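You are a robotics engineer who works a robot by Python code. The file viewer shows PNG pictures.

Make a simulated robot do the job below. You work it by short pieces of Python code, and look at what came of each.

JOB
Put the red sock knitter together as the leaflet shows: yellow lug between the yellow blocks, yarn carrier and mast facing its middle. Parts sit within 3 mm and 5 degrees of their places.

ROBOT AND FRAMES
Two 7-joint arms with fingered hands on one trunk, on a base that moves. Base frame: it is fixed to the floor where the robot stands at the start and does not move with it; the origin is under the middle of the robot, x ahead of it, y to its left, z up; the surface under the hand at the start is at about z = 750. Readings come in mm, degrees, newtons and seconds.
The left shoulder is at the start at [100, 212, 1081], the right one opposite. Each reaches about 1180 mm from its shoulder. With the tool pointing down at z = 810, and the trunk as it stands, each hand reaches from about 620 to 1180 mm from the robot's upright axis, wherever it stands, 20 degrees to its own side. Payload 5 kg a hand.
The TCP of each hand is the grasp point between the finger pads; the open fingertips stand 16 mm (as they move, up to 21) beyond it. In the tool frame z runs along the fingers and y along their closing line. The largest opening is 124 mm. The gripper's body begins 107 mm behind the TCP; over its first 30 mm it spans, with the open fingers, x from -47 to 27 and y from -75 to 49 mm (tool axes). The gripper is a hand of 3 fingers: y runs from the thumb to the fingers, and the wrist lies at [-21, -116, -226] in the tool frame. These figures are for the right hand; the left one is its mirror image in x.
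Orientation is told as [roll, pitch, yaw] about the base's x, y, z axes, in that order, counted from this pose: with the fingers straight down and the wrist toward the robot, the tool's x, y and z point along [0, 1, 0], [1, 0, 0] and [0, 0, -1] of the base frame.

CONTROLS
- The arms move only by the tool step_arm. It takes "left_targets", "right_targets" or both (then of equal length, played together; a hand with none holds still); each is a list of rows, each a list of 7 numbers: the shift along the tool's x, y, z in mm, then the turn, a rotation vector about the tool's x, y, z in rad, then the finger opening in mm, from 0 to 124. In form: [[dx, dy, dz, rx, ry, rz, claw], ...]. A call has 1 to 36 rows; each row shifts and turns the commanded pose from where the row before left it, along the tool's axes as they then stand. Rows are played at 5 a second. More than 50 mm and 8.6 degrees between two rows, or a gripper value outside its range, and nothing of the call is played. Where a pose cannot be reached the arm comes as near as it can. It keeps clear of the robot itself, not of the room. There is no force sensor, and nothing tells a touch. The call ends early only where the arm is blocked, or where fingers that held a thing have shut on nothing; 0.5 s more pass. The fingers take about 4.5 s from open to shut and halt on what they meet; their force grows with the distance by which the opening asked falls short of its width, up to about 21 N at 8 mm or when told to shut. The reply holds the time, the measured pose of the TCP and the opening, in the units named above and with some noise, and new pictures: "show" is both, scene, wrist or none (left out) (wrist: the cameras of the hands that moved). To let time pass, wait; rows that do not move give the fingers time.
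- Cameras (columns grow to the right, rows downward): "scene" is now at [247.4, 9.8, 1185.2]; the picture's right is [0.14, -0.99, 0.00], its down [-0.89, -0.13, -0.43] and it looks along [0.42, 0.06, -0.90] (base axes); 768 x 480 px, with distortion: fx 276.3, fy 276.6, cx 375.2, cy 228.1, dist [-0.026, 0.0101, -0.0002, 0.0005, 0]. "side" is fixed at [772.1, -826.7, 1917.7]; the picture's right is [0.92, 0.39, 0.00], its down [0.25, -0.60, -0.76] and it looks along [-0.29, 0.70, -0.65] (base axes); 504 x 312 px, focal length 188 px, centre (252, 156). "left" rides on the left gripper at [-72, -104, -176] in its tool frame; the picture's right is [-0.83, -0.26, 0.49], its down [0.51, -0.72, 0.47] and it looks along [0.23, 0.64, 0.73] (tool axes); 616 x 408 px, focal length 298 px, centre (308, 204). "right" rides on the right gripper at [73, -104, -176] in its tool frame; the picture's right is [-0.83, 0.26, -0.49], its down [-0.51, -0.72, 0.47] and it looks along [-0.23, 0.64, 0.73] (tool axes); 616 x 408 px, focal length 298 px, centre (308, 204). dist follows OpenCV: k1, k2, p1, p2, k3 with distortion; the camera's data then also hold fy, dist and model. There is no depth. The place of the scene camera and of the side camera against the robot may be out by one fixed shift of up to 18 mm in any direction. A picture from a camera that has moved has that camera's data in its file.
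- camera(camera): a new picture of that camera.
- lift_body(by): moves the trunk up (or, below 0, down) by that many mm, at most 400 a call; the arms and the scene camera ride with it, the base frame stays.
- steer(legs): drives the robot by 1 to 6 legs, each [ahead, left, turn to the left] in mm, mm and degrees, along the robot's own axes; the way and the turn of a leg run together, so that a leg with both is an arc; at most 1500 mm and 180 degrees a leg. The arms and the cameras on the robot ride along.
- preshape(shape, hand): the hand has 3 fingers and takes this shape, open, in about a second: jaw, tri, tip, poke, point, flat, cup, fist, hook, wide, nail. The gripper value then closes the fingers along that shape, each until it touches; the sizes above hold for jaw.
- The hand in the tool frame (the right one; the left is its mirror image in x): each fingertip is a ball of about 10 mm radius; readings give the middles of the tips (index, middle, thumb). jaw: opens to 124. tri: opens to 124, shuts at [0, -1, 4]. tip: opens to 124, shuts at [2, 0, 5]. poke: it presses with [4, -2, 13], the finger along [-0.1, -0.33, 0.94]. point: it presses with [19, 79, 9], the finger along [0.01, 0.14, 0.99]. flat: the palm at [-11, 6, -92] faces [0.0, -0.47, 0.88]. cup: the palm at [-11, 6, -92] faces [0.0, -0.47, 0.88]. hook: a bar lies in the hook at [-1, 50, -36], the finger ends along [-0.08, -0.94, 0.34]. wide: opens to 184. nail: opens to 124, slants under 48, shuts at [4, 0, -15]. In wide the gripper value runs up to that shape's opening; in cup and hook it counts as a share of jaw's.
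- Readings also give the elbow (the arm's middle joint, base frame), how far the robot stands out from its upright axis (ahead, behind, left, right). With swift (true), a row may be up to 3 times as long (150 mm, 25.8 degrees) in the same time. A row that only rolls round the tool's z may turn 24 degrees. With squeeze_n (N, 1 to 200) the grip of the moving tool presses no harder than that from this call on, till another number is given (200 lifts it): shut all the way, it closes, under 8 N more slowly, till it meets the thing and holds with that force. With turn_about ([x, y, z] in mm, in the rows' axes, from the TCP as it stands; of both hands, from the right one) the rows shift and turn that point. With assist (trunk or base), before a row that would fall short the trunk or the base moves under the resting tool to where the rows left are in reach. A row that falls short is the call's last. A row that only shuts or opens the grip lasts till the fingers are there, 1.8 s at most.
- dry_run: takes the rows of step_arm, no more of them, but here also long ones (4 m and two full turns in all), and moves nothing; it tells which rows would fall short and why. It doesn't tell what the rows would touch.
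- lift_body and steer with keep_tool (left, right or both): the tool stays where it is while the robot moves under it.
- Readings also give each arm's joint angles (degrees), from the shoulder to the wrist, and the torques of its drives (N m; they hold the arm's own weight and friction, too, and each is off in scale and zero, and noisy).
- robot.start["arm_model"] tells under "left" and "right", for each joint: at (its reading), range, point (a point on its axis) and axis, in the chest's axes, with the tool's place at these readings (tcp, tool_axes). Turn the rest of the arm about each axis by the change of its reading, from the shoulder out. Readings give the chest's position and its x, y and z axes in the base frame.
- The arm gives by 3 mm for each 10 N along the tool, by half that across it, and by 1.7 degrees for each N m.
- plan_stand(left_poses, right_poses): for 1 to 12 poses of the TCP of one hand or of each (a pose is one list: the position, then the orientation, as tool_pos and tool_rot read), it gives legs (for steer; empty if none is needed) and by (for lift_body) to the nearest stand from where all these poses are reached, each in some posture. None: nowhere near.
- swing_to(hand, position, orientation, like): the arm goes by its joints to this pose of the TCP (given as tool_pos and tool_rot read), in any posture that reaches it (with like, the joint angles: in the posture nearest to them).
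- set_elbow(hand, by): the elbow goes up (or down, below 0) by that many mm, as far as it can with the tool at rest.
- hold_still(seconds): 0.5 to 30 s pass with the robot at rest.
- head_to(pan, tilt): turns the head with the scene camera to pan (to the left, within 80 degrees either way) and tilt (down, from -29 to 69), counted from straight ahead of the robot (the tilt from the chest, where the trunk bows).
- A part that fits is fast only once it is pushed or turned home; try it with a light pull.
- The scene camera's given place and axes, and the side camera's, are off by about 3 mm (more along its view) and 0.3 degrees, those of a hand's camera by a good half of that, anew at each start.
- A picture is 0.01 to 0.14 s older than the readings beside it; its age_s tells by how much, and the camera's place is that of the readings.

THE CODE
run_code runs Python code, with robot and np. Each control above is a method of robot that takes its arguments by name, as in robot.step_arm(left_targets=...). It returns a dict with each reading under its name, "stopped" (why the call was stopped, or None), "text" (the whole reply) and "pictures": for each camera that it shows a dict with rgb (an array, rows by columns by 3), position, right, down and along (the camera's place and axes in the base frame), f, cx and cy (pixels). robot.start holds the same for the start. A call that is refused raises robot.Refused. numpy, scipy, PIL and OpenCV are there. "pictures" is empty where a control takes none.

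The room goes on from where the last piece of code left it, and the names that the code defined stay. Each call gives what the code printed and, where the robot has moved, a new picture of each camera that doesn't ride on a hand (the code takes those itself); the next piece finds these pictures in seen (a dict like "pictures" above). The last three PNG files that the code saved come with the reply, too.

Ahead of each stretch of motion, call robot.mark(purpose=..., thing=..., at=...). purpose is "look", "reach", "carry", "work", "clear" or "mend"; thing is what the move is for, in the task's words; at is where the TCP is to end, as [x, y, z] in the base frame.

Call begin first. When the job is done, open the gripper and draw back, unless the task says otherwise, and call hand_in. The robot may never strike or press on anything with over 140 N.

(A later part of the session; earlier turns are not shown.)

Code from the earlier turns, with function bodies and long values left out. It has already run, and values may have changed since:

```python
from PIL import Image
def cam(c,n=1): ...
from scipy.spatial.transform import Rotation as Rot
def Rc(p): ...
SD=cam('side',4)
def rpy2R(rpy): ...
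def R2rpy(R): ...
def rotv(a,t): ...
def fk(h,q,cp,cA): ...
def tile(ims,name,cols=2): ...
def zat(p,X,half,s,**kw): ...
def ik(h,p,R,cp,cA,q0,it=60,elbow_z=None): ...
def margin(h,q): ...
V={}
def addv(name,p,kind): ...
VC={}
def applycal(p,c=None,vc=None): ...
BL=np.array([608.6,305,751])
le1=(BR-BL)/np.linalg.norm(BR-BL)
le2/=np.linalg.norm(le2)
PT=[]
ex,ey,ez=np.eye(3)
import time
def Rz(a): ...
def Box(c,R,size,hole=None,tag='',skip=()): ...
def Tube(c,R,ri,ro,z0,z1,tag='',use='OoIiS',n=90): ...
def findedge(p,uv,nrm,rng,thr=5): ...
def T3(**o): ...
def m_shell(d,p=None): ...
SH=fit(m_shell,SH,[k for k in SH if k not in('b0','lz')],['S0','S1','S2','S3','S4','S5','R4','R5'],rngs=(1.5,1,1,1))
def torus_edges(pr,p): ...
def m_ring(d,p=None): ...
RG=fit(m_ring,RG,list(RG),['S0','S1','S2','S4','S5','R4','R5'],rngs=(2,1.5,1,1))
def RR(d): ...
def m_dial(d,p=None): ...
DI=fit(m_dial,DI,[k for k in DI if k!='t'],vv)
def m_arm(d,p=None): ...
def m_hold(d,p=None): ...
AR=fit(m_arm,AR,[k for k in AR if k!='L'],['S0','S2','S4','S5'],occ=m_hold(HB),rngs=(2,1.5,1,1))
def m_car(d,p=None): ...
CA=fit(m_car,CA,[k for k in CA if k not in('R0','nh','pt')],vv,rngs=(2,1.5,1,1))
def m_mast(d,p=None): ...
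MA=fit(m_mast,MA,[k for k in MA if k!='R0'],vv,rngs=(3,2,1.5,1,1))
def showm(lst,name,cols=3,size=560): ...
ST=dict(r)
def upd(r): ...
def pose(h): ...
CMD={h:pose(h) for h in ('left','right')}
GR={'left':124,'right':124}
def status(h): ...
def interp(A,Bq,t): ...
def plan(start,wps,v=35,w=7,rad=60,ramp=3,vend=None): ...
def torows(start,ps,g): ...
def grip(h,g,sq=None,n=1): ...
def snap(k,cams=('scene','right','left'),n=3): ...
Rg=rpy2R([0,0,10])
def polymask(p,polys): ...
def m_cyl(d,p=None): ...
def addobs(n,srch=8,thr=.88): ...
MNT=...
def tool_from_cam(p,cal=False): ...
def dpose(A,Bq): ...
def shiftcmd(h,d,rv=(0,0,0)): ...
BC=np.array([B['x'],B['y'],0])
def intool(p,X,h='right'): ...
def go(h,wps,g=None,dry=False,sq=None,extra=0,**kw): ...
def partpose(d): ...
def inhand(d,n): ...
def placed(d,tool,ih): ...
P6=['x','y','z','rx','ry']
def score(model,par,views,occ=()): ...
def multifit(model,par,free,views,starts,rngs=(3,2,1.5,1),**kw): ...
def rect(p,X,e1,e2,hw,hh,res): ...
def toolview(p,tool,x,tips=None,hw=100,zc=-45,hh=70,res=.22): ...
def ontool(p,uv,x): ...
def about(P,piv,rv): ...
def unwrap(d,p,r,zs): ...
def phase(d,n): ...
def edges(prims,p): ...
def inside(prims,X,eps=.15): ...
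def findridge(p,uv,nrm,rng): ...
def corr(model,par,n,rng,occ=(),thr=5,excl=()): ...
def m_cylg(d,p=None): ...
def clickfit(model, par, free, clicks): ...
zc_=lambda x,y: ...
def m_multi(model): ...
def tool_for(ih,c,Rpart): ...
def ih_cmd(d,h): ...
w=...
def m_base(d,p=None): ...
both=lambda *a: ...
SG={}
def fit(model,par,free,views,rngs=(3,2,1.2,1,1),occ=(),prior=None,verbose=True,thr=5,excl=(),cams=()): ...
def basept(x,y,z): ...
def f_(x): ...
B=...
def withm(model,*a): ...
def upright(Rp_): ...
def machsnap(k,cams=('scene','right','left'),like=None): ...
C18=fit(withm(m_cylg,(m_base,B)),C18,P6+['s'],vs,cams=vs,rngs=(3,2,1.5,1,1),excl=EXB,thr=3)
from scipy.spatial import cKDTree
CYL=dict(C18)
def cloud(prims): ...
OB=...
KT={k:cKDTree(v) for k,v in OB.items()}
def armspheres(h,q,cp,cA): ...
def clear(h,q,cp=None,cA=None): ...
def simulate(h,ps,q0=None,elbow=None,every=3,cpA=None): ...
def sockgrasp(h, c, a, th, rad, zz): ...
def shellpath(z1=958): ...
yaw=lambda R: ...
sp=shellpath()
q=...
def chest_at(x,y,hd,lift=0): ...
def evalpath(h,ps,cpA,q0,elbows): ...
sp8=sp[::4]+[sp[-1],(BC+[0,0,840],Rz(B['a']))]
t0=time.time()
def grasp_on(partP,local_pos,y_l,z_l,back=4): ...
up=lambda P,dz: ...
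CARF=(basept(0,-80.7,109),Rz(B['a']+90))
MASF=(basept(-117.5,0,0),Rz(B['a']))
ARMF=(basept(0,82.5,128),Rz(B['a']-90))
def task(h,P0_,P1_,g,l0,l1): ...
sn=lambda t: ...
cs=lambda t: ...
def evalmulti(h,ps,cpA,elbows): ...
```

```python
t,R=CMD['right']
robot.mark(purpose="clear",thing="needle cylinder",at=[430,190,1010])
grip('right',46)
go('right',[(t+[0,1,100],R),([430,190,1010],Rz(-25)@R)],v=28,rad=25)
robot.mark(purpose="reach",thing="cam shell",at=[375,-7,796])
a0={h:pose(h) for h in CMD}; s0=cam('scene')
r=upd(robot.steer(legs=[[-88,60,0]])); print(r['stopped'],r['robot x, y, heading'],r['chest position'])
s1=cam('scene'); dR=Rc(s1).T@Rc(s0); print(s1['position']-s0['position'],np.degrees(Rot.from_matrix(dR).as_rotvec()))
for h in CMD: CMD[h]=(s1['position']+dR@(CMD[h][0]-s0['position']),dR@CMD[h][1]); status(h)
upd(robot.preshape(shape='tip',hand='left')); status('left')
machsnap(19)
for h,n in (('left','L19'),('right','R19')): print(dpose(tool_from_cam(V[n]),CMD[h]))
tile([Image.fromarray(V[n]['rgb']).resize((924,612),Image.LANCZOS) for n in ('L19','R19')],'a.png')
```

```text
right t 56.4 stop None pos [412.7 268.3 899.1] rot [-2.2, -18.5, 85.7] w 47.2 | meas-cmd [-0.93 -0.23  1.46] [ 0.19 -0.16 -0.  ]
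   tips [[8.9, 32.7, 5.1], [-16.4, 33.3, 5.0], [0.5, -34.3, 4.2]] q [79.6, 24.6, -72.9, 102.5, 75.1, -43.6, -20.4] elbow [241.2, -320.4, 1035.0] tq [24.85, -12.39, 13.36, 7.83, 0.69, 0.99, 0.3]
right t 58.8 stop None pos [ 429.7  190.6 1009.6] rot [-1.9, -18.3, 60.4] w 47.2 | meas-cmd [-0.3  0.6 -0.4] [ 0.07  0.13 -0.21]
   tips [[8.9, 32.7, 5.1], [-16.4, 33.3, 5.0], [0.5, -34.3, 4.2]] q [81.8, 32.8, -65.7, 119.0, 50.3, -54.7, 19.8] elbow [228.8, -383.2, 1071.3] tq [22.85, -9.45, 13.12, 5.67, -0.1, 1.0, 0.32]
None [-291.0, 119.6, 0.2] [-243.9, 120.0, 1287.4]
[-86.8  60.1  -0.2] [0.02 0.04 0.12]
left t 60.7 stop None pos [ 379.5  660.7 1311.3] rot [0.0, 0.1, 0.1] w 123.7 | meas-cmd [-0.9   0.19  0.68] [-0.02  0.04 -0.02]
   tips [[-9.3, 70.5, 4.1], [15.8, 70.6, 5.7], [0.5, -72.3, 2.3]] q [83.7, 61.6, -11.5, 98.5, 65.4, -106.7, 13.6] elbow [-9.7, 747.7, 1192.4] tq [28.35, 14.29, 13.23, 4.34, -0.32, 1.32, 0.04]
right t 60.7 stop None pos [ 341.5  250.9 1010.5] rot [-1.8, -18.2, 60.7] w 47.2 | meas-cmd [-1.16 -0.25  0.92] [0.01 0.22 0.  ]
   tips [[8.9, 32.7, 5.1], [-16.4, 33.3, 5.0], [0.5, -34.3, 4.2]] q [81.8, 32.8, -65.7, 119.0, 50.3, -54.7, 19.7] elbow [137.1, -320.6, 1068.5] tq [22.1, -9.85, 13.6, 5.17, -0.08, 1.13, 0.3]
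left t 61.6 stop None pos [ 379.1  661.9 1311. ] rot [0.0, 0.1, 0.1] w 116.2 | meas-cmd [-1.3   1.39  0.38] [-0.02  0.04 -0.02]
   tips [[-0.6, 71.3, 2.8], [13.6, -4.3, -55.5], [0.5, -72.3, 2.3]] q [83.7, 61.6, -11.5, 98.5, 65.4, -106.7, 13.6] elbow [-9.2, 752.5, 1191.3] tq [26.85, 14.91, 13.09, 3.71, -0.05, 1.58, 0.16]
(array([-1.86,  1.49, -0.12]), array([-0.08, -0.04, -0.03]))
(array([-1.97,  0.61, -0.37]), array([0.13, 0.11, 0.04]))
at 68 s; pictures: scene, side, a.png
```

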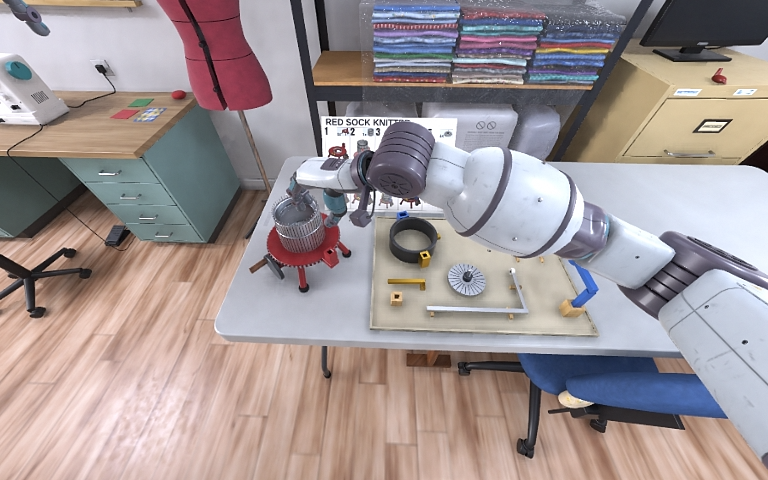

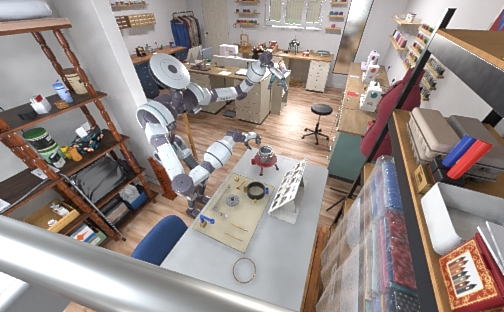

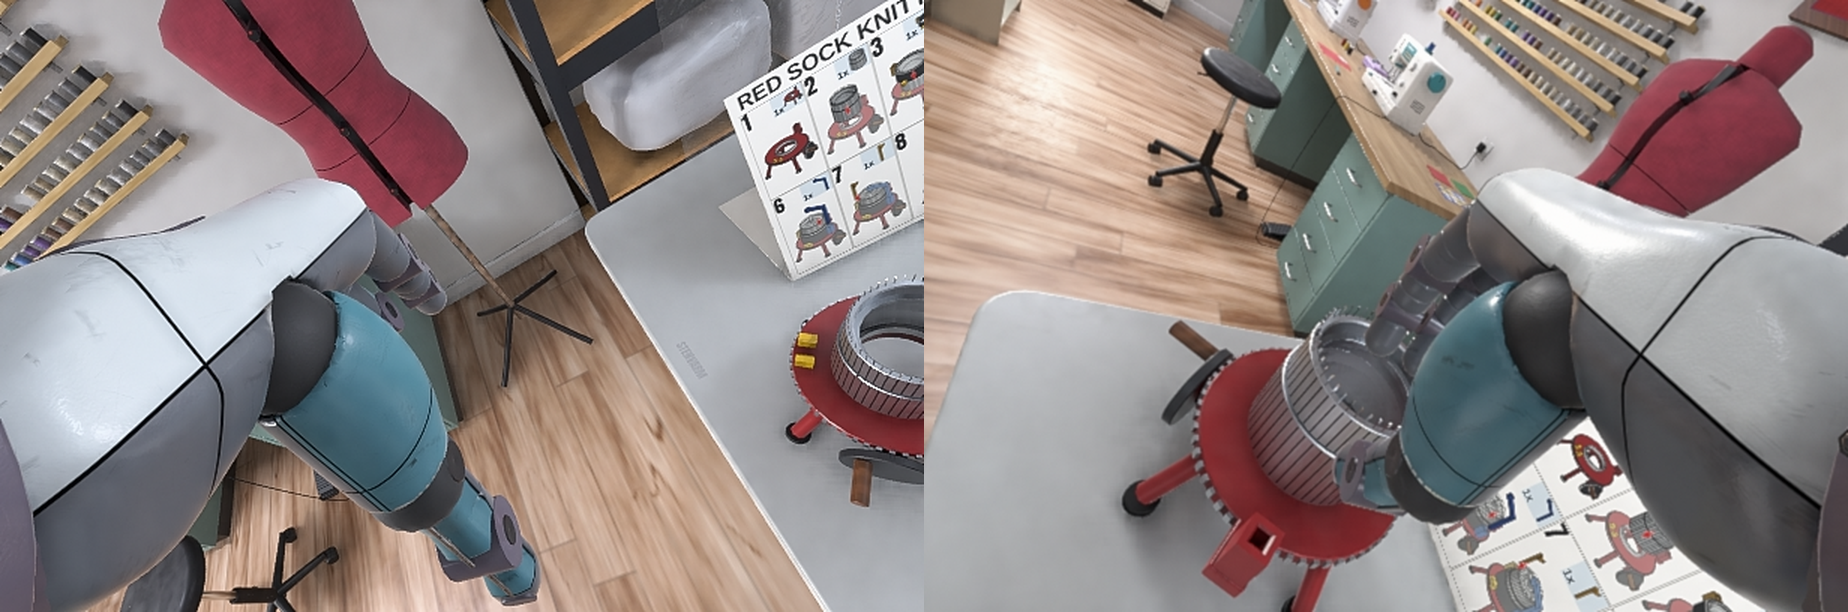

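```python
shiftcmd('left',np.array([-1.4,1.0,.3])); shiftcmd('right',np.array([-1.5,.4,.1]),(.08,.1,0))
RHO=[(616,160),(560,148),(480,138),(410,108),(376,115),(345,138),(318,165),(293,215),(295,240),(318,250),(312,290),(285,285),(272,290),(272,325),(320,335),(350,352),(385,335),(440,280),(460,330),(530,385),(580,408),(616,408)]
polymask(V['R19'],[RHO]); polymask(V['S19'],[[(285,150),(380,150),(380,232),(322,230),(322,195),(298,208),(285,200)]])
for t in PT:
    for n in ('R19','S19','L19'): t['obs'].pop(n,None)
print([addobs(n) for n in ('R19','S19','L19')])
CYL['s']=phase(CYL,'R19'); vs=['R19','S19','L19']
EXB=('S19/sock:h','R19/blk','plate:I','plate:i','collar','ledge:i','low:i')
fit(m_base,B,[],vs,cams=vs,occ=m_cyl(CYL),rngs=(3,2,1.5),excl=EXB,thr=3)
CYL['s']=phase(CYL,'R19')
CYL=fit(withm(m_cylg,(m_base,B)),CYL,['x','y','z','s'],vs,cams=vs,rngs=(2,1.5,1,1),excl=EXB,thr=3)
OFF=np.array([-0.3,1.7,0])   # my picture frame minus the robot's frame
shc=np.array([SH['x'],SH['y'],SH['z']])
TH={'left':12,'right':32}; RAD={'left':85,'right':83.5}
def sg(h,c,a): 
    p,R=sockgrasp(h,c,a,TH[h],RAD[h],31); return p-OFF,R
def back(P,d): return P[0]-P[1][:,2]*d,P[1]
GL=sg('left',shc,SH['a']); GRt=sg('right',shc,SH['a'])
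pl=plan(CMD['left'],[(back(GL,190)[0]+[-30,60,0],GL[1]),back(GL,45)],v=42,rad=100)
pr_=plan(CMD['right'],[back(GRt,100),back(GRt,45)],v=35,w=7.5,rad=40)
print(len(pl),len(pr_))
for h,ps in (('left',pl),('right',pr_)):
    print(h); simulate(h,ps+[sg(h,c,yaw(R)) for c,R in sp+[(BC+[0,0,840],Rz(B['a']))]],every=3)
```

```text
[20, 25, 55]
   R19:138/0.17 S19:70/0.16 L19:90/0.14 R19[-0.   -0.02 -0.12  0.87  0.89  1.45] S19[ 0.   -0.01 -0.    0.03 -0.04 -0.08] L19[-0.06 -0.    0.    0.85 -0.56  0.31]
x=417.86(0.08), y=328.23(0.07), z=840.59(0.13), s=4.49(0.08)
   R19:405/0.20 S19:295/0.22 L19:247/0.20 R19[-0.01 -0.04 -0.13  0.93  0.93  1.24] S19[ 0.   -0.01 -0.   -0.28  0.12 -0.11] L19[-0.05  0.    0.    0.77 -0.69  0.41]
23 22
left
  0 [ 382.  653. 1306.] err 0 margin 8 j6 elbow [  -6.  748. 1190.] (447, 'table', 6)
  3 [ 404.  578. 1260.] err 0 margin 11 j6 elbow [  19.  725. 1159.] (404, 'table', 7)
  6 [ 435.  477. 1199.] err 0 margin 14 j6 elbow [  57.  684. 1120.] (332, 'machine', 22)
  9 [ 465.  377. 1139.] err 0 margin 18 j6 elbow [  96.  629. 1086.] (253, 'machine', 22)
  12 [ 495.  276. 1078.] err 0 margin 21 j6 elbow [ 133.  562. 1063.] (188, 'machine', 12)
  15 [ 525.  176. 1016.] err 0 margin 24 j6 elbow [ 168.  483. 1054.] (115, 'machine', 13)
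  18 [543.  94. 929.] err 0 margin 29 j6 elbow [ 181.  412. 1041.] (56, 'machine', 13)
  21 [545.  52. 849.] err 0 margin 30 j2 elbow [ 175.  374. 1022.] (7, 'machine', 12)
  24 [536.  45. 811.] err 0 margin 30 j2 elbow [ 165.  369. 1006.] (-20, 'machine', 12)
  27 [530.  67. 867.] err 0 margin 35 j2 elbow [154. 410. 999.] (8, 'machine', 12)
  30 [515. 102. 920.] err 0 margin 37 j6 elbow [132. 458. 989.] (36, 'machine', 12)
  33 [494. 136. 969.] err 0 margin 33 j6 elbow [114. 493. 984.] (75, 'machine', 12)
  36 [468. 181. 999.] err 0 margin 27 j6 elbow [ 93. 523. 978.] (112, 'machine', 12)
  39 [ 439.  235. 1011.] err 0 margin 20 j6 elbow [ 64. 552. 969.] (123, 'machine', 22)
  42 [ 408.  292. 1013.] err 0 margin 12 j6 elbow [ 33. 578. 961.] (123, 'machine', 22)
  45 [ 379.  342. 1014.] err 0 margin 4 j6 elbow [ 10. 592. 955.] (127, 'machine', 22)
  48 [ 356.  382. 1008.] err 0 margin 0 j6 elbow [ -3. 642. 992.] (128, 'machine', 22)
  51 [356. 384. 875.] err 0 margin 14 j6 elbow [-67. 647. 956.] (30, 'machine', 22)
right
  0 [ 341.  248. 1008.] err 0 margin 24 j4 elbow [ 135. -325. 1067.] (145, 'bluearm', 16)
  3 [339. 213. 992.] err 0 margin 18 j4 elbow [  92. -344. 1025.] (121, 'bluearm', 16)
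  6 [336. 166. 970.] err 0 margin 13 j4 elbow [  37. -351.  975.] (124, 'bluearm', 16)
  9 [332. 120. 948.] err 0 margin 10 j4 elbow [ -12. -342.  932.] (154, 'table', 16)
  12 [329.  73. 926.] err 0 margin 10 j4 elbow [ -51. -321.  897.] (158, 'table', 16)
  15 [326.  27. 905.] err 0 margin 11 j4 elbow [ -79. -291.  870.] (151, 'car', 22)
  18 [327. -18. 877.] err 0 margin 6 j6 elbow [ -99. -255.  848.] (137, 'dial', 19)
  21 [350. -17. 833.] err 0 margin 10 j6 elbow [-103. -242.  842.] (95, 'dial', 19)
  24 [373. -10. 827.] err 0 margin 12 j6 elbow [ -88. -234.  844.] (90, 'dial', 19)
  27 [381. -15. 884.] err 0 margin 17 j6 elbow [ -71. -279.  867.] (133, 'dial', 19)
  30 [396. -17. 938.] err 0 margin 16 j4 elbow [ -49. -323.  900.] (154, 'table', 16)
  33 [413.  -5. 981.] err 0 margin 19 j4 elbow [ -19. -349.  932.] (146, 'bluearm', 15)
  36 [ 431.   29. 1005.] err 0 margin 24 j4 elbow [  17. -348.  957.] (124, 'bluearm', 16)
  39 [ 447.   84. 1011.] err 0 margin 33 j4 elbow [  60. -322.  972.] (100, 'bluearm', 16)
  42 [ 463.  150. 1013.] err 0 margin 40 j6 elbow [ 108. -275.  989.] (99, 'bluearm', 16)
  45 [ 476.  223. 1014.] err 0 margin 39 j6 elbow [ 154. -211. 1013.] (141, 'bluearm', 7)
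  48 [482. 267. 998.] err 0 margin 34 j2 elbow [ 174. -165. 1026.] (121, 'machine', 22)
  50 [482. 267. 874.] err 0 margin 33 j2 elbow [ 143. -157.  981.] (57, 'machine', 22)
at 68 s; pictures: none, as the robot has not moved
```

```python
print('chair back',T3(S4=(629,441),S5=(558,420),S19=(568,385)))
addv('D0',SD,'side'); print(T3(S5=(570,418),D0=(173,218)))
OB['chair']=np.array([[x,y,z] for x in np.arange(-50,170,20) for y in np.arange(-850,-350,20) for z in (500,600,700,780)]); KT['chair']=cKDTree(OB['chair'])
cpA=(np.array(ST['chest position']),ST['chest axes'])
def summary(h,ps,q):
    mm=(999,0);cl=(999,);el=[]
    for i,(p,R) in enumerate(ps):
        q,e,pts=ik(h,p,R,*cpA,q,it=25); m=margin(h,q) if e<1 else (-e,margin(h,q)[1]); mm=min(mm,(round(m[0]),m[1],i)); cl=min(cl,clear(h,q,*cpA)+(i,)); el.append(pts[3].round())
    return mm,cl,el,q
for h,ps,ebs in (('left',pl,(100,150,200,250)),('right',pr_,(100,150,200,250))):
    for eb in ebs:
        q,e,pts=ik(h,*CMD[h],*cpA,ST[h+'_joint angles'],elbow_z=ST[h+'_elbow'][2]+eb)
        mm,cl,el,_=summary(h,ps+[sg(h,c,yaw(R)) for c,R in sp+[(BC+[0,0,860],Rz(B['a']))]],q)
        print(h,eb,round(e),mm,cl,el[len(ps)],el[-1])
```

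```text
chair back (array([ 123.75, -424.22,  533.41]), [[-0.8, 1.5], [1.5, 0.4], [-0.8, -1.3]])
(array([  60.77, -368.68,  753.44]), [[32.8, 25.6], [8.9, -0.9]])
left 100 0 (13, 6, 48) (3, 'machine', 11, 23) [ 194.  415. 1066.] [  -4.  723. 1114.]
left 150 0 (14, 4, 48) (32, 'machine', 11, 23) [ 221.  429. 1139.] [  59.  717. 1283.]
left 200 1 (0, 3, 33) (37, 'machine', 22, 51) [ 233.  422. 1181.] [ 105.  656. 1402.]
left 250 6 (0, 1, 0) (37, 'machine', 22, 51) [ 234.  422. 1181.] [ 105.  656. 1402.]
right 100 0 (2, 6, 18) (59, 'machine', 22, 50) [ -26. -313.  905.] [ 171. -200. 1033.]
right 150 0 (2, 6, 18) (59, 'machine', 22, 50) [   6. -336.  939.] [ 181. -213. 1057.]
right 200 0 (2, 6, 18) (59, 'machine', 22, 50) [  34. -351.  972.] [ 190. -223. 1081.]
right 250 0 (2, 6, 18) (59, 'machine', 22, 50) [  60. -360. 1005.] [ 198. -230. 1105.]
at 68 s; pictures: none, as the robot has not moved
```

```python
def go2(PS,G=None,dry=False,sq=None):
    n=max(len(v) for v in PS.values()); G=G or {}
    PS={h:v+[v[-1]]*(n-len(v)) for h,v in PS.items()}
    a={h+'_targets':torows(CMD[h],v,G.get(h,GR[h])) for h,v in PS.items()}
    if dry:
        t=robot.dry_run(**a)['text']; print(n,'rows:',t); return 'every row is in reach' in t
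    if sq is not None: a['squeeze_n']=sq
    r=upd(robot.step_arm(**a))
    for h,v in PS.items():
        CMD[h]=pose(h) if r['stopped'] else v[-1]; GR[h]=a[h+'_targets'][-1][6]; status(h)
    if r['stopped']: raise RuntimeError(r['stopped'])
    return r
robot.mark(purpose="reach",thing="cam shell",at=[round(float(v)) for v in GRt[0]])
upd(robot.preshape(shape='tip',hand='right'))
upd(robot.set_elbow(hand='left',by=160)); status('left')
upd(robot.set_elbow(hand='right',by=120)); status('right')
pr_=plan(CMD['right'],[(back(GRt,80)[0]+[8,15,0],Rz(14)@GRt[1]),back(GRt,42)],v=35,w=7.5,rad=40)
cpA=(np.array(ST['chest position']),ST['chest axes'])
ok=True
for h,ps in (('left',pl),('right',pr_)):
    mm,cl,el,_=summary(h,ps+[sg(h,c,yaw(R)) for c,R in sp+[(BC+[0,0,860],Rz(B['a']))]],ST[h+'_joint angles']); print(h,mm,cl,el[len(ps)],el[-1]); ok&=cl[0]>20 and mm[0]>2
if ok and go2({'left':pl,'right':pr_},{'left':50,'right':42},dry=True):
    go2({'left':pl,'right':pr_},{'left':50,'right':42})
    machsnap(20)
    for h,n in (('left','L20'),('right','R20')): print(dpose(tool_from_cam(V[n]),CMD[h]),clear(h,ST[h+'_joint angles']))
    tile([Image.fromarray(V[n]['rgb']).resize((924,612),Image.LANCZOS) for n in ('L20','R20')],'a.png')
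```

```text
left t 74.4 stop None pos [ 379.   661.7 1310.9] rot [0.0, 0.1, 0.1] w 116.2 | meas-cmd [ 0.    0.19 -0.02] [-0.02  0.04 -0.02]
   tips [[-0.6, 71.3, 2.8], [12.9, -3.9, -57.2], [0.5, -72.3, 2.3]] q [150.1, 78.9, -100.7, 98.6, 88.4, -79.3, 19.8] elbow [-121.4, 797.7, 1353.7] tq [21.47, -19.18, 18.03, -1.62, -0.35, 1.54, 0.24]
right t 76.3 stop None pos [ 341.2  252.6 1009.1] rot [-1.9, -18.3, 60.7] w 119.9 | meas-cmd [ 0.04  1.05 -0.58] [-0.03 -0.01 -0.03]
   tips [[0.7, 70.8, 3.8], [-12.7, -4.0, -55.7], [-0.7, -73.0, 2.1]] q [101.0, 36.6, -87.6, 119.1, 49.0, -41.4, 34.9] elbow [169.7, -346.0, 1191.7] tq [23.5, -10.32, 14.74, 0.56, -0.27, 0.86, 0.35]
left (14, 4, 48) (37, 'machine', 11, 23) [ 226.  430. 1152.] [  79.  700. 1330.]
right (6, 6, 20) (59, 'machine', 22, 49) [  -2. -330.  928.] [ 178. -210. 1048.]
23 rows: every row is in reach
left fingertips at the last pose, as now bent (base frame): [[566.0, -21.0, 838.0], [566.0, 59.0, 894.0], [521.0, 115.0, 838.0]]
right fingertips at the last pose, as now bent (base frame): [[375.0, -84.0, 828.0], [312.0, -26.0, 871.0], [330.0, 53.0, 829.0]]
left t 82.4 stop None pos [544.4  46.6 841.5] rot [-12.1, -0.2, -71.7] w 51.1 | meas-cmd [-0.27 -1.1   1.93] [-0.22  0.03 -0.05]
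   tips [[0.4, 33.8, 4.9], [12.9, -3.9, -57.2], [0.4, -35.3, 3.5]] q [101.0, 16.4, -96.3, 56.8, 120.0, -51.5, -42.4] elbow [230.6, 433.3, 1172.1] tq [50.01, -0.96, 16.09, 0.99, 0.98, 0.61, 0.12]
right t 82.4 stop None pos [350.5 -17.2 830.4] rot [32.0, 0.0, -71.7] w 40.9 | meas-cmd [-1.43 -0.97 -0.26] [ 0.   -0.   -0.05]
   tips [[1.8, 30.0, 4.9], [-13.3, -4.3, -56.9], [0.2, -32.6, 3.6]] q [53.6, 35.6, -59.0, 122.1, -4.2, -109.3, 135.8] elbow [-6.6, -345.0, 934.0] tq [15.39, -5.93, 10.15, 11.55, -1.22, 0.05, 0.23]
(array([-0.21, -0.12,  1.43]), array([-0.17,  0.12,  0.11])) (70, 'machine', 11)
(array([-2.01, -2.33,  0.41]), array([-0.26, -0.1 , -0.18])) (87, 'chair', 7)
at 82 s; pictures: scene, side, a.png
```

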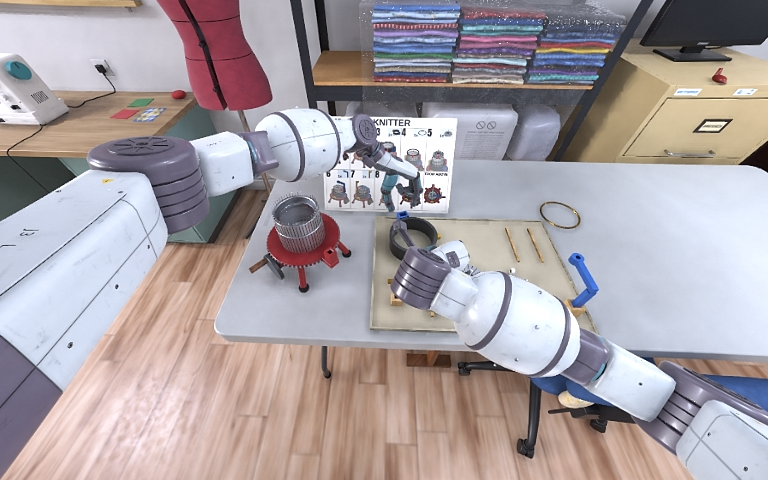

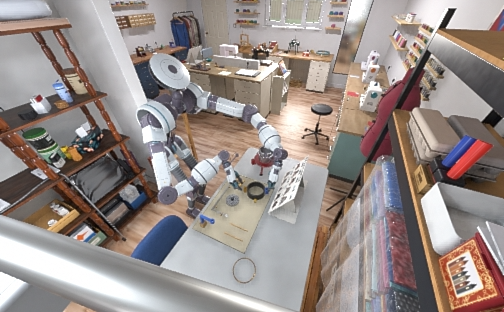

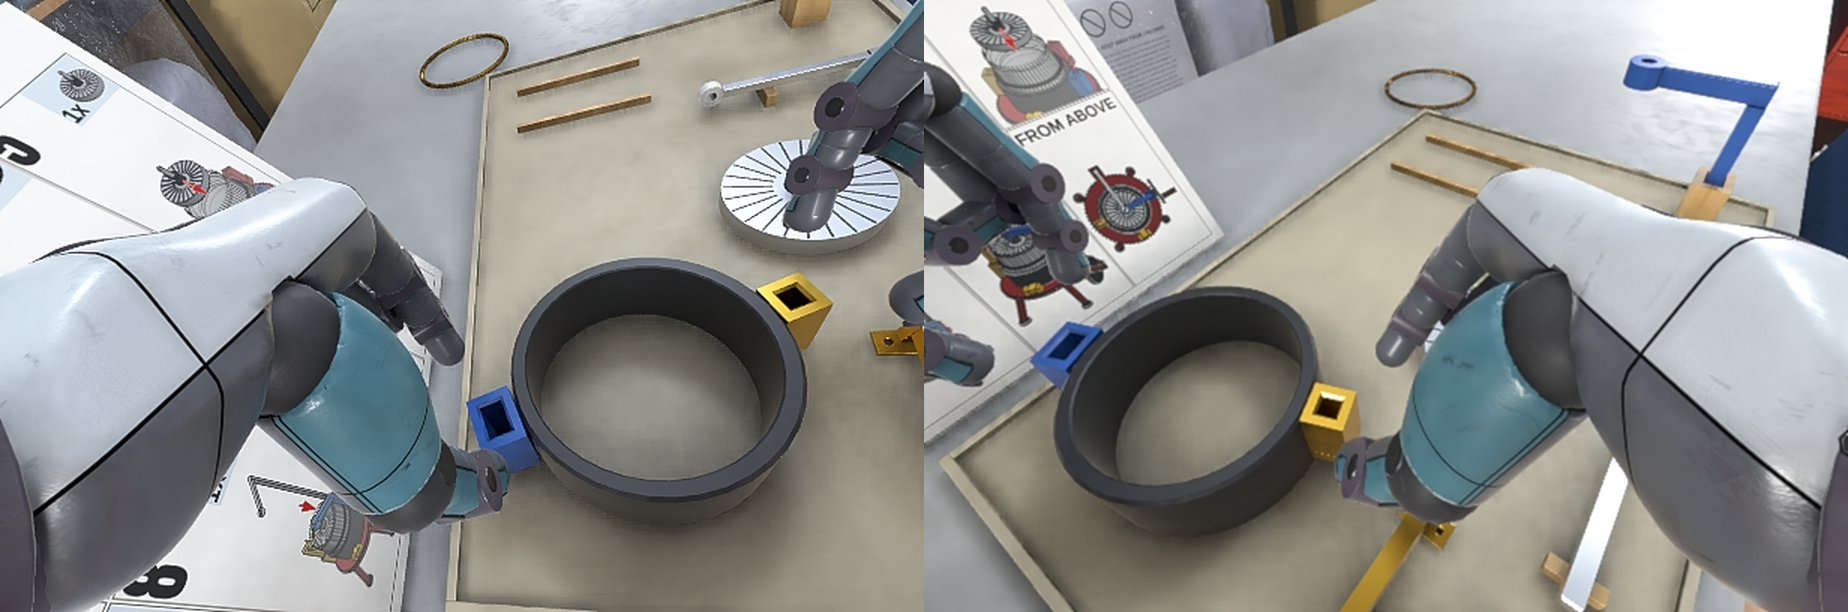

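```python
mir=lambda P:[(615-x,y) for x,y in P]
polymask(V['L20'],[mir(RHO),[(616,0),(590,0),(540,60),(520,140),(530,158),(555,150),(585,115),(616,125)],[(616,175),(588,185),(600,215),(616,225)]])
polymask(V['R20'],[RHO,[(0,20),(95,110),(114,190),(85,190),(50,160),(30,175),(0,180)],[(0,210),(50,230),(45,260),(0,258)]])
polymask(V['S20'],[[(385,215),(410,215),(430,245),(470,235),(560,300),(768,380),(768,480),(640,420),(460,350),(390,290)],[(0,200),(90,135),(260,105),(375,110),(425,170),(425,210),(372,212),(372,175),(330,175),(200,200)]])
def readd(*ns):
    for t in PT:
        for n in ns: t['obs'].pop(n,None)
    print([addobs(n) for n in ns])
readd('L20','R20','S20'); SG['L20']=SG['R20']
def m_shell(d,p=None):
    R,c=RR(d)
    pr=[Tube(c,R,d['ri'],d['ro'],0,d['h'],'shell','OoIiS')]
    pr.append(Box(c+R@[(d['lr']+d['ro']-1)/2,0,d['lz']+d['lh']/2],R,[d['lr']-d['ro']+1,d['lw'],d['lh']],tag='lug',skip=('x-',)))
    pr.append(Box(c+R@[0,d['br'],(d['bh']+d['b0'])/2],R,[d['bw'],d['bw2'],d['bh']-d['b0']],hole=(d['bo']+3,d['bo2']+3),tag='bsock')|{'ns':(7,7,7)})
    pr.append(Box(c+R@[0,d['br'],(d['bh']-1.6+d['b0'])/2],R,[d['bw']-1,d['bw2']-1,d['bh']-1.6-d['b0']],hole=(d['bo'],d['bo2']),tag='bsin',skip='xyz'))
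    pr.append(Box(c+R@[0,-d['yr'],(d['yh']+d['y0'])/2],R,[d['yw'],d['yw'],d['yh']-d['y0']],hole=(d['yo'],d['yo']),tag='ysock')|{'ns':(7,7,7)})
    pr.append(Box(c+R@[0,-d['yr'],(d['yh']-1.6+d['y0'])/2],R,[d['yw']-1,d['yw']-1,d['yh']-1.6-d['y0']],hole=(d['yi'],d['yi']),tag='ysin',skip='xyz'))
    return pr
SH.update(yi=10.6,rx=0,ry=0)
stat=withm(m_shell,(m_ring,RG),(m_arm,AR))
EX=('S0/bsock:h','S2/bsock:h','S3/bsock:h','S4/bsock:h','S1/bsock:h','post','shell:I')
fit(stat,SH,[],['L20','R20','S20'],cams=['L20','R20','S20'],rngs=(4,3,2,1.5,1),excl=EX)
SH=fit(stat,SH,[k for k in SH if k not in('lz','rx','ry')],['S0','S1','S2','S3','S4','L20','R20'],cams=['L20','R20'],rngs=(1.5,1,1),excl=EX,thr=3)
showm([(m_shell,SH,['L20','R20'],dict(pad=4))],'a.png',2,900)
def mounts(names,verbose=True):
    # split per-view corrections into a world offset and a mount offset (tool frame) for each hand
    A=[];b=[]
    for n in names:
        p=V[n]; R=tool_from_cam(p)[1]; row=np.zeros((3,9)); row[:,:3]=np.eye(3); k=3 if p['kind']=='left' else 6; row[:,k:k+3]=R
        A.append(row/.7); b.append((p['position']-p['pos0'])/.7)
    A.append(np.diag([.1]*3+[1/2.]*6)); b.append(np.zeros(9)); A=np.concatenate(A); b=np.concatenate(b)
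    x=np.linalg.lstsq(A,b,rcond=None)[0]
    if verbose: print('world',x[:3],'left',x[3:6],'right',x[6:],'sd',np.sqrt(np.diag(np.linalg.inv(A.T@A))),'rms',np.std((A@x-b)[:-9])*.7)
    return x
MV=['L0','L4','L5','L6','L16','L19','L20','R0','R4','R5','R16','R17','R18','R19','R20']
MO=mounts(MV)
def tool_true(p):
    # TCP in my picture frame, from a registered hand picture
    t,M=MNT[p['kind']]; R=tool_from_cam(p,True)[1]; m=MO[3:6] if p['kind']=='left' else MO[6:]
    return p['position']-R@(t+m),R
for h,n in (('left','L20'),('right','R20')): print(h,dpose(tool_true(V[n]),CMD[h]))
ims=[]
for n,o,h in (('L20','R20','right'),('R20','L20','left')):
    t,R=tool_true(V[o]); tips=t+V[o]['tips'][h]@R.T; ims.append(zat(V[n],t,(70,80),5,pts=tips,grid=0))
tile(ims,'b.png')
```

```text
[5, 9, 25]
   L20:452/0.15 R20:556/0.20 S20:374/0.11 L20[-0.18  0.07 -0.11 -2.83 -0.22  0.76] R20[ 0.   -0.03 -0.06 -1.79  0.36 -1.  ] S20[-0.01 -0.   -0.03  0.34  0.11 -0.33]
x=454.20(0.06), y=19.22(0.02), z=760.15(0.15), a=-71.67(0.02), ri=60.62(0.06), ro=69.65(0.03), h=47.96(0.13), lr=90.88(0.12), lh=12.25(0.27), lw=16.11(0.21), br=82.76(0.07), bh=50.23(0.14), b0=7.13(0.51), bw=30.81(0.10), bo=18.62(0.13), yr=80.73(0.04), yh=50.02(0.14), y0=6.51(0.31), yw=22.97(0.04), yo=13.38(0.09), bw2=24.77(0.10), bo2=12.38(0.12), yi=10.83(0.12)
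   S0:572/0.12 S1:404/0.12 S2:621/0.11 S3:321/0.11 S4:610/0.12 L20:462/0.12 R20:576/0.18 L20[-0.2   0.02 -0.1  -2.27 -0.11  0.65] R20[ 0.01 -0.01 -0.07 -1.94  0.13 -0.89]
world [-0.6   1.6   0.26] left [-2.09 -0.02 -1.59] right [-2.    0.42  0.95] sd [0.28 0.3  0.86 0.38 0.37 0.88 0.3  0.31 0.87] rms 0.404618459969594
left (array([-1.01,  0.28,  2.31]), array([-0.34,  0.05, -0.01]))
right (array([-2.7 , -1.09,  0.64]), array([-0.22, -0.13, -0.24]))
at 82 s; pictures: a.png, b.png
```

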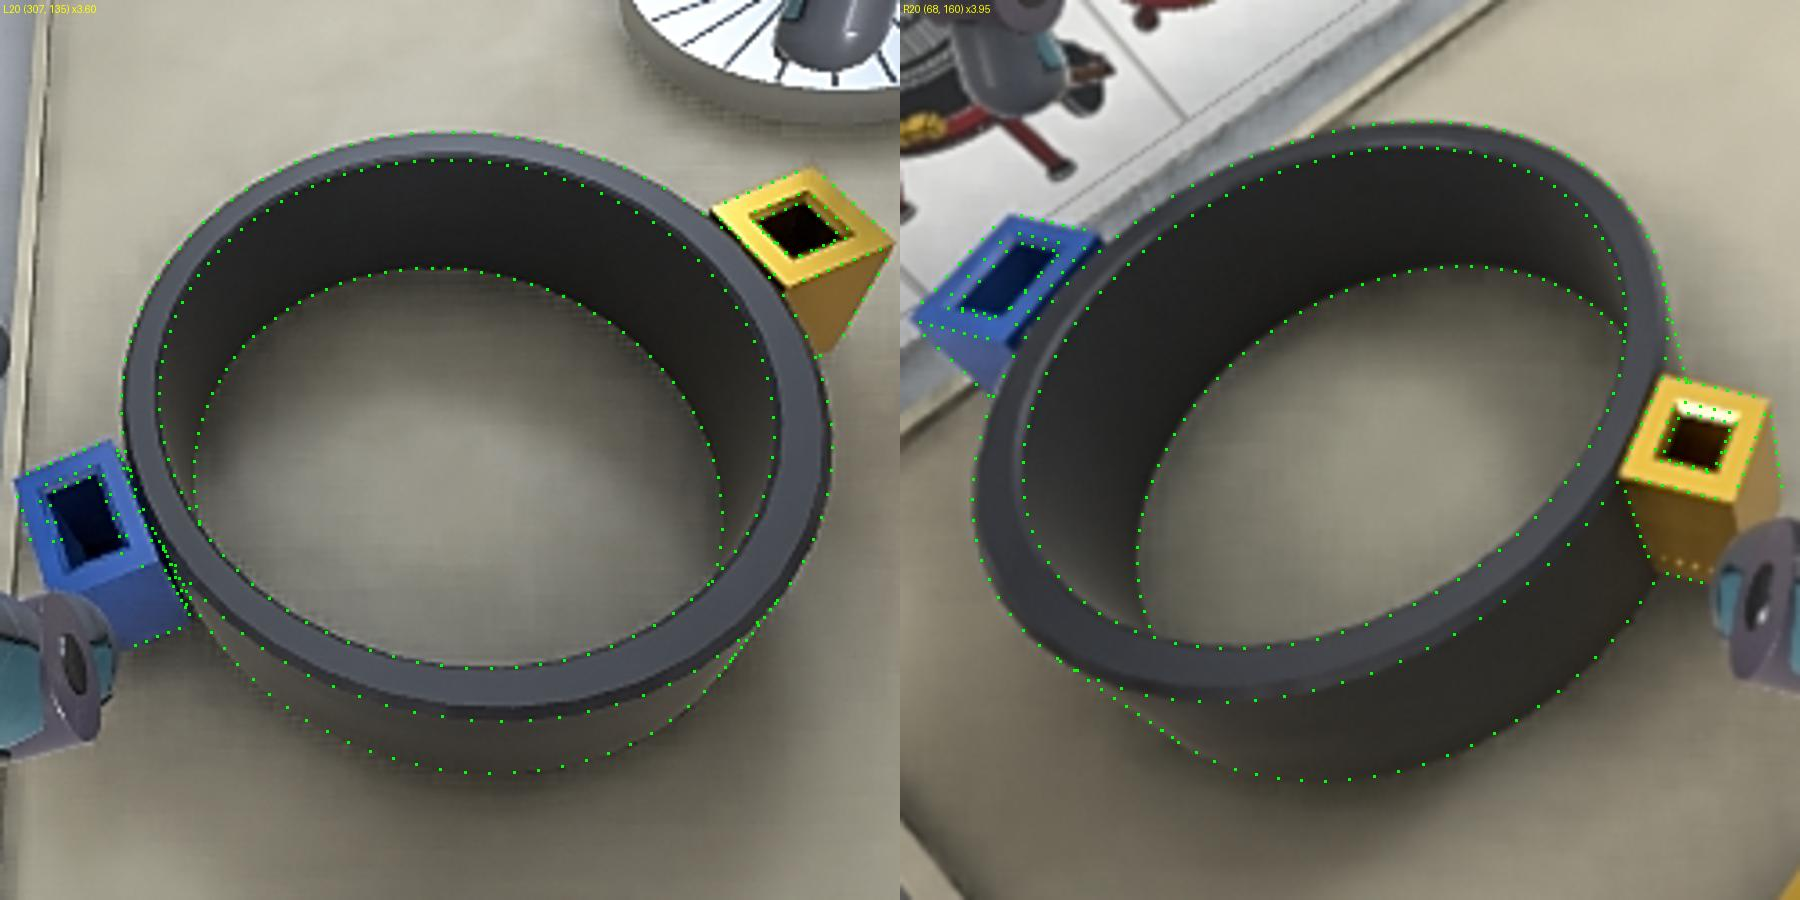

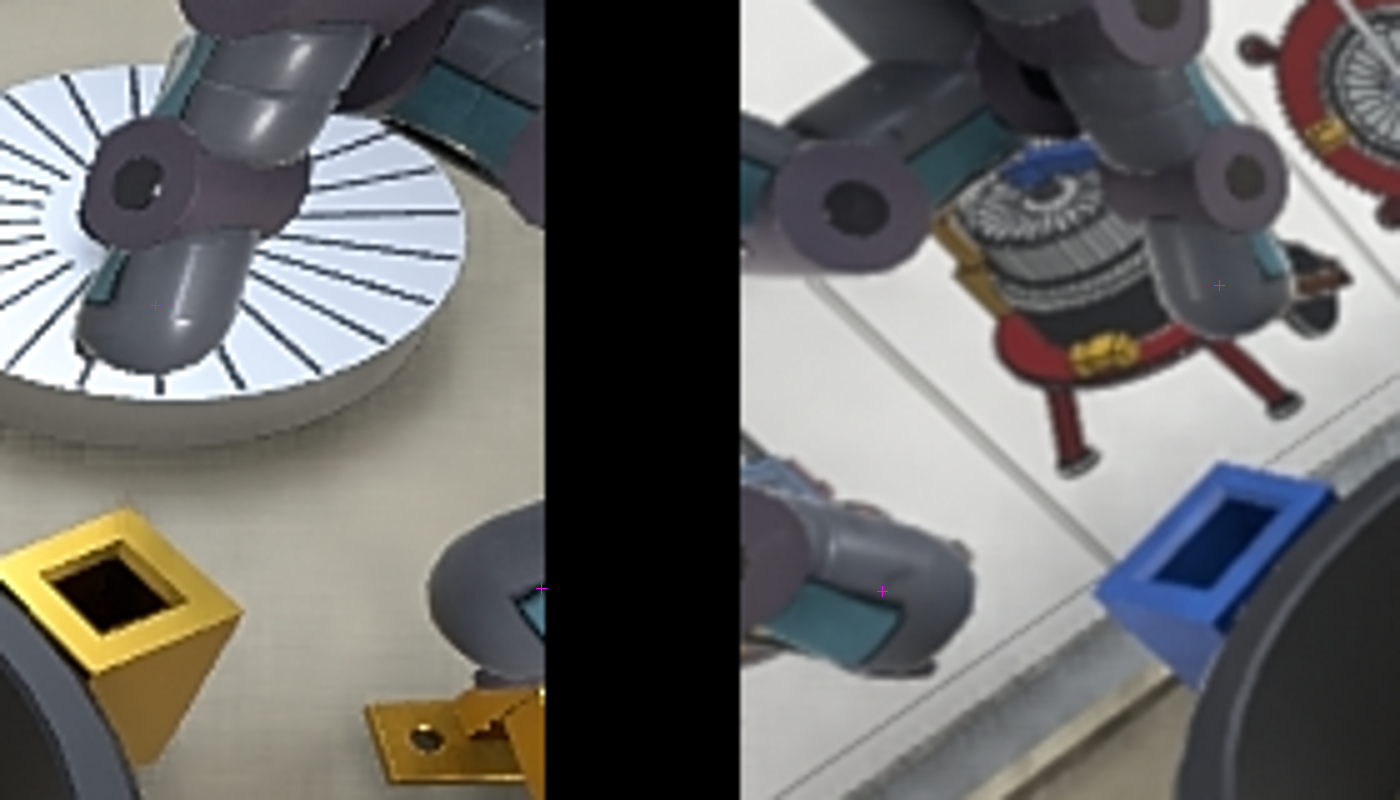

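```python
for h,n in (('left','L20'),('right','R20')): CMD[h]=tool_true(V[n])
OFF=np.zeros(3); shc=np.array([SH['x'],SH['y'],SH['z']]); RAD={'left':85,'right':84}
# fold the mount offsets into every new hand picture
def preVC(n):
    p=V[n]; R=tool_from_cam(p)[1]; VC[n]=np.zeros(6); applycal(p)
    VC[n]=np.r_[0,0,0,p['pos0']+MO[:3]+R@(MO[3:6] if p['kind']=='left' else MO[6:])-p['position']]; applycal(p)
def machsnap(k,cams=('scene','right','left'),masks=None):
    snap(k,cams); ns=[]
    for c in cams:
        n={'scene':'S','right':'R','left':'L'}[c]+str(k); ns.append(n)
        if c!='scene':
            SG[n]=np.array([.1]*3+[1.5]*3); preVC(n); polymask(V[n],[RHO if c=='right' else mir(RHO)])
        if masks and n[0] in masks: polymask(V[n],masks[n[0]])
        addobs(n)
    return ns
go2({h:plan(CMD[h],[sg(h,shc,SH['a'])],v=14,ramp=2) for h in CMD})
r=upd(robot.step_arm(left_targets=[[0,0,0,0,0,0,0]]*2,right_targets=[[0,0,0,0,0,0,0]]*2,squeeze_n=200)); GR.update(left=0,right=0)
for h in CMD: status(h)
assert 26<ST['left_width']<34 and 18<ST['right_width']<26
robot.mark(purpose="carry",thing="cam shell",at=[482,267,874])
go2({h:plan(CMD[h],[up(CMD[h],14)],v=5,ramp=1) for h in CMD})
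vs=machsnap(21)
S21=fit(stat,dict(SH,z=SH['z']+12),P6+['a'],['L21','R21'],cams=['L21','R21'],rngs=(5,3,2,1.5,1),excl=EX)
showm([(m_shell,S21,['L21','R21'],dict(pad=30))],'a.png',2,900)
```

```text
left t 84.0 stop None pos [536.5  45.1 794.1] rot [-11.9, 0.2, -71.8] w 51.1 | meas-cmd [ 0.83 -1.12 -0.96] [ 0.22 -0.03 -0.13]
   tips [[0.4, 33.8, 4.9], [12.9, -3.9, -57.2], [0.4, -35.3, 3.5]] q [98.0, 15.2, -97.2, 54.7, 119.7, -49.4, -44.7] elbow [222.3, 424.6, 1150.1] tq [48.04, -1.32, 15.77, 1.16, 0.95, 0.63, 0.18]
right t 84.0 stop None pos [373.6  -8.  793.6] rot [32.0, 0.1, -71.6] w 40.9 | meas-cmd [ 1.15 -0.14 -0.94] [0.09 0.03 0.07]
   tips [[1.8, 30.0, 4.9], [-13.3, -4.3, -56.9], [0.2, -32.6, 3.6]] q [53.1, 33.3, -59.6, 115.8, -5.5, -104.5, 136.2] elbow [-2.9, -325.7, 926.5] tq [16.56, -6.22, 10.1, 12.28, -1.42, -0.05, 0.3]
left t 86.3 stop None pos [536.9  45.4 793.9] rot [-11.9, 0.2, -71.6] w 26.6 | meas-cmd [ 1.23 -0.82 -1.16] [ 0.22 -0.03  0.07]
   tips [[-1.5, 21.5, 5.0], [12.8, -5.1, -65.6], [-0.9, -22.3, 3.0]] q [98.0, 15.3, -97.2, 54.8, 119.7, -49.3, -44.6] elbow [222.3, 424.6, 1150.1] tq [47.32, -0.76, 15.96, 0.88, 1.15, 0.42, 0.06]
right t 86.3 stop None pos [374.   -8.1 793.3] rot [32.0, 0.1, -71.7] w 21.0 | meas-cmd [ 1.55 -0.24 -1.24] [ 0.09  0.03 -0.03]
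   tips [[2.1, 18.5, 4.8], [-11.8, -5.6, -66.8], [0.6, -18.2, 3.3]] q [53.1, 33.3, -59.6, 115.8, -5.6, -104.6, 136.2] elbow [-2.9, -325.7, 926.5] tq [17.16, -6.56, 10.23, 12.84, -1.63, 0.07, 0.26]
left t 87.6 stop None pos [536.   46.  808.1] rot [-11.8, 0.4, -71.6] w 26.1 | meas-cmd [ 0.33 -0.22 -0.96] [ 0.44 -0.06  0.07]
   tips [[-1.5, 21.5, 5.0], [13.1, -2.1, -71.1], [-0.9, -22.3, 3.0]] q [99.0, 16.0, -97.1, 56.4, 119.1, -49.7, -43.1] elbow [225.5, 432.8, 1158.8] tq [50.39, -2.11, 17.18, 2.61, 1.42, 0.73, 0.09]
right t 87.6 stop None pos [374.6  -7.  808.4] rot [32.0, 0.2, -71.7] w 20.4 | meas-cmd [ 2.15  0.86 -0.14] [ 0.19  0.06 -0.03]
   tips [[2.1, 18.5, 4.8], [-11.6, -2.1, -70.9], [0.6, -18.2, 3.3]] q [54.0, 33.6, -59.5, 117.0, -4.6, -106.0, 135.9] elbow [3.5, -330.0, 928.0] tq [17.67, -6.7, 10.96, 12.7, -1.92, 0.17, 0.28]
x=453.73(0.14), y=20.16(0.09), z=774.59(0.14), rx=0.63(0.03), ry=0.06(0.04), a=-71.38(0.03)
   L21:414/0.12 R21:499/0.19 L21[-0.18  0.06  0.03 -1.19 -0.03  0.4 ] R21[ 0.01 -0.12 -0.08 -1.75 -0.11  0.13]
at 88 s; pictures: scene, side, a.png
```

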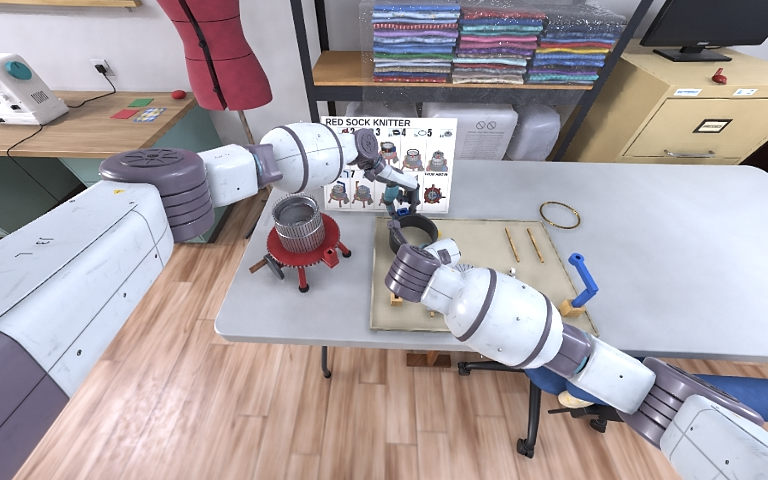

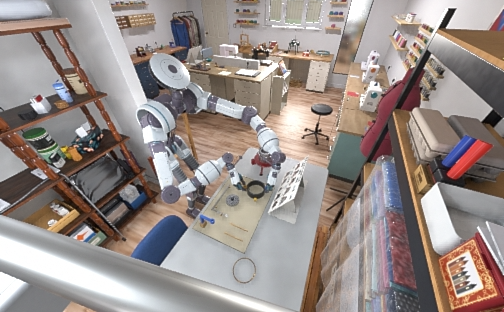

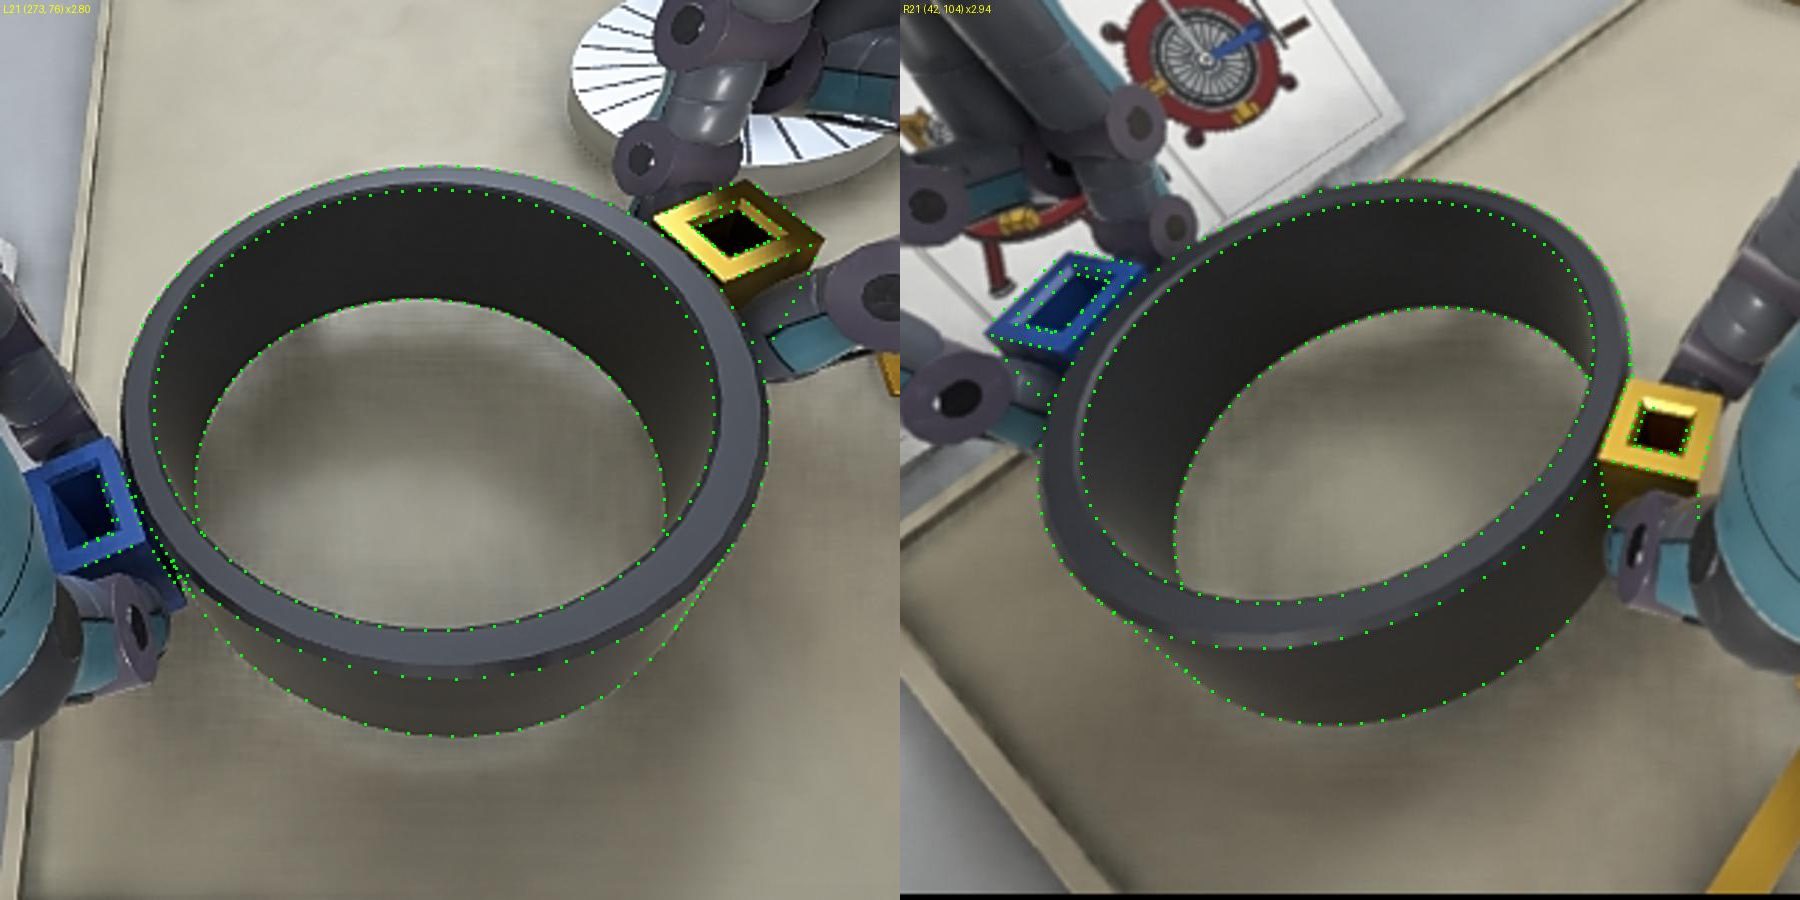

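```python
IC={h:ih_cmd(S21,h) for h in CMD}
def carry2(path): return {h:[tool_for(IC[h],c,R) for c,R in path] for h in CMD}
P0_=partpose(S21)
sp=plan(P0_,[(P0_[0]+[0,0,30],Rz(SH['a'])),([450,70,975],Rz(-22)),(BC+[0,0,976],Rz(B['a'])),(BC+[0,0,956],Rz(B['a']))],v=18,w=4.6,rad=[20,90,14],ramp=3)
PS=carry2(sp); cpA=(np.array(ST['chest position']),ST['chest axes'])
shl=cloud(m_shell(dict(SH,x=0,y=0,z=0,a=0)))
print(len(sp),[round(KT['machine'].query(shl@R.T+c)[0].min()) for c,R in sp])
ok=True
for h in CMD:
    mm,cl,el,_=summary(h,PS[h],ST[h+'_joint angles']); print(h,mm,cl,el[-1]); ok&=cl[0]>20 and mm[0]>2
if ok and go2(PS,dry=True):
    go2(PS)
    vs=machsnap(22)
    for h,n in (('left','L22'),('right','R22')): print(dpose(tool_true(V[n]),CMD[h]),clear(h,ST[h+'_joint angles']))
    tile([Image.fromarray(V[n]['rgb']).resize((924,612),Image.LANCZOS) for n in ('L22','R22')],'a.png')
```

```text
32 [143, 143, 142, 139, 134, 130, 127, 127, 128, 131, 134, 127, 114, 101, 87, 75, 62, 51, 41, 34, 31, 27, 27, 27, 27, 27, 27, 27, 27, 20, 11, 7]
left (14, 4, 28) (47, 'machine', 11, 0) [  44.  721. 1358.]
right (6, 6, 2) (79, 'car', 22, 0) [ 196. -221. 1089.]
32 rows: every row is in reach
left fingertips at the last pose, as now bent (base frame): [[373.0, 399.0, 987.0], [333.0, 400.0, 1058.0], [341.0, 367.0, 988.0]]
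right fingertips at the last pose, as now bent (base frame): [[493.0, 287.0, 987.0], [516.0, 235.0, 1044.0], [470.0, 258.0, 987.0]]
left t 94.5 stop None pos [355.8 384.1 989.3] rot [-11.6, -0.8, 46.7] w 26.1 | meas-cmd [-0.11 -2.13 -0.97] [ 0.5   0.27 -0.3 ]
   tips [[-1.5, 21.5, 5.0], [13.1, -2.1, -71.1], [-1.0, -23.1, 3.0]] q [134.1, 56.9, -124.7, 129.4, 48.9, -81.4, 130.2] elbow [46.9, 718.3, 1360.2] tq [29.98, -7.81, 17.44, -0.31, -1.71, -0.21, 0.09]
right t 94.5 stop None pos [484.  271.1 989.3] rot [32.0, -0.6, 46.9] w 20.6 | meas-cmd [ 2.31  2.12 -0.87] [ 0.08  0.11 -0.11]
   tips [[2.5, 18.6, 5.4], [-11.6, -2.1, -70.9], [0.6, -18.2, 3.3]] q [86.8, 19.1, -60.0, 78.3, 87.0, -62.8, 9.4] elbow [194.9, -216.4, 1086.1] tq [32.62, -11.33, 14.57, 8.41, 1.08, 1.25, 0.41]
(array([-0.13, -0.32,  0.19]), array([ 0.56,  0.16, -0.16])) (110, 'machine', 22)
(array([ 0.95,  4.98, -0.8 ]), array([ 0.13,  0.03, -0.21])) (113, 'machine', 22)
at 94 s; pictures: scene, side, a.png
```

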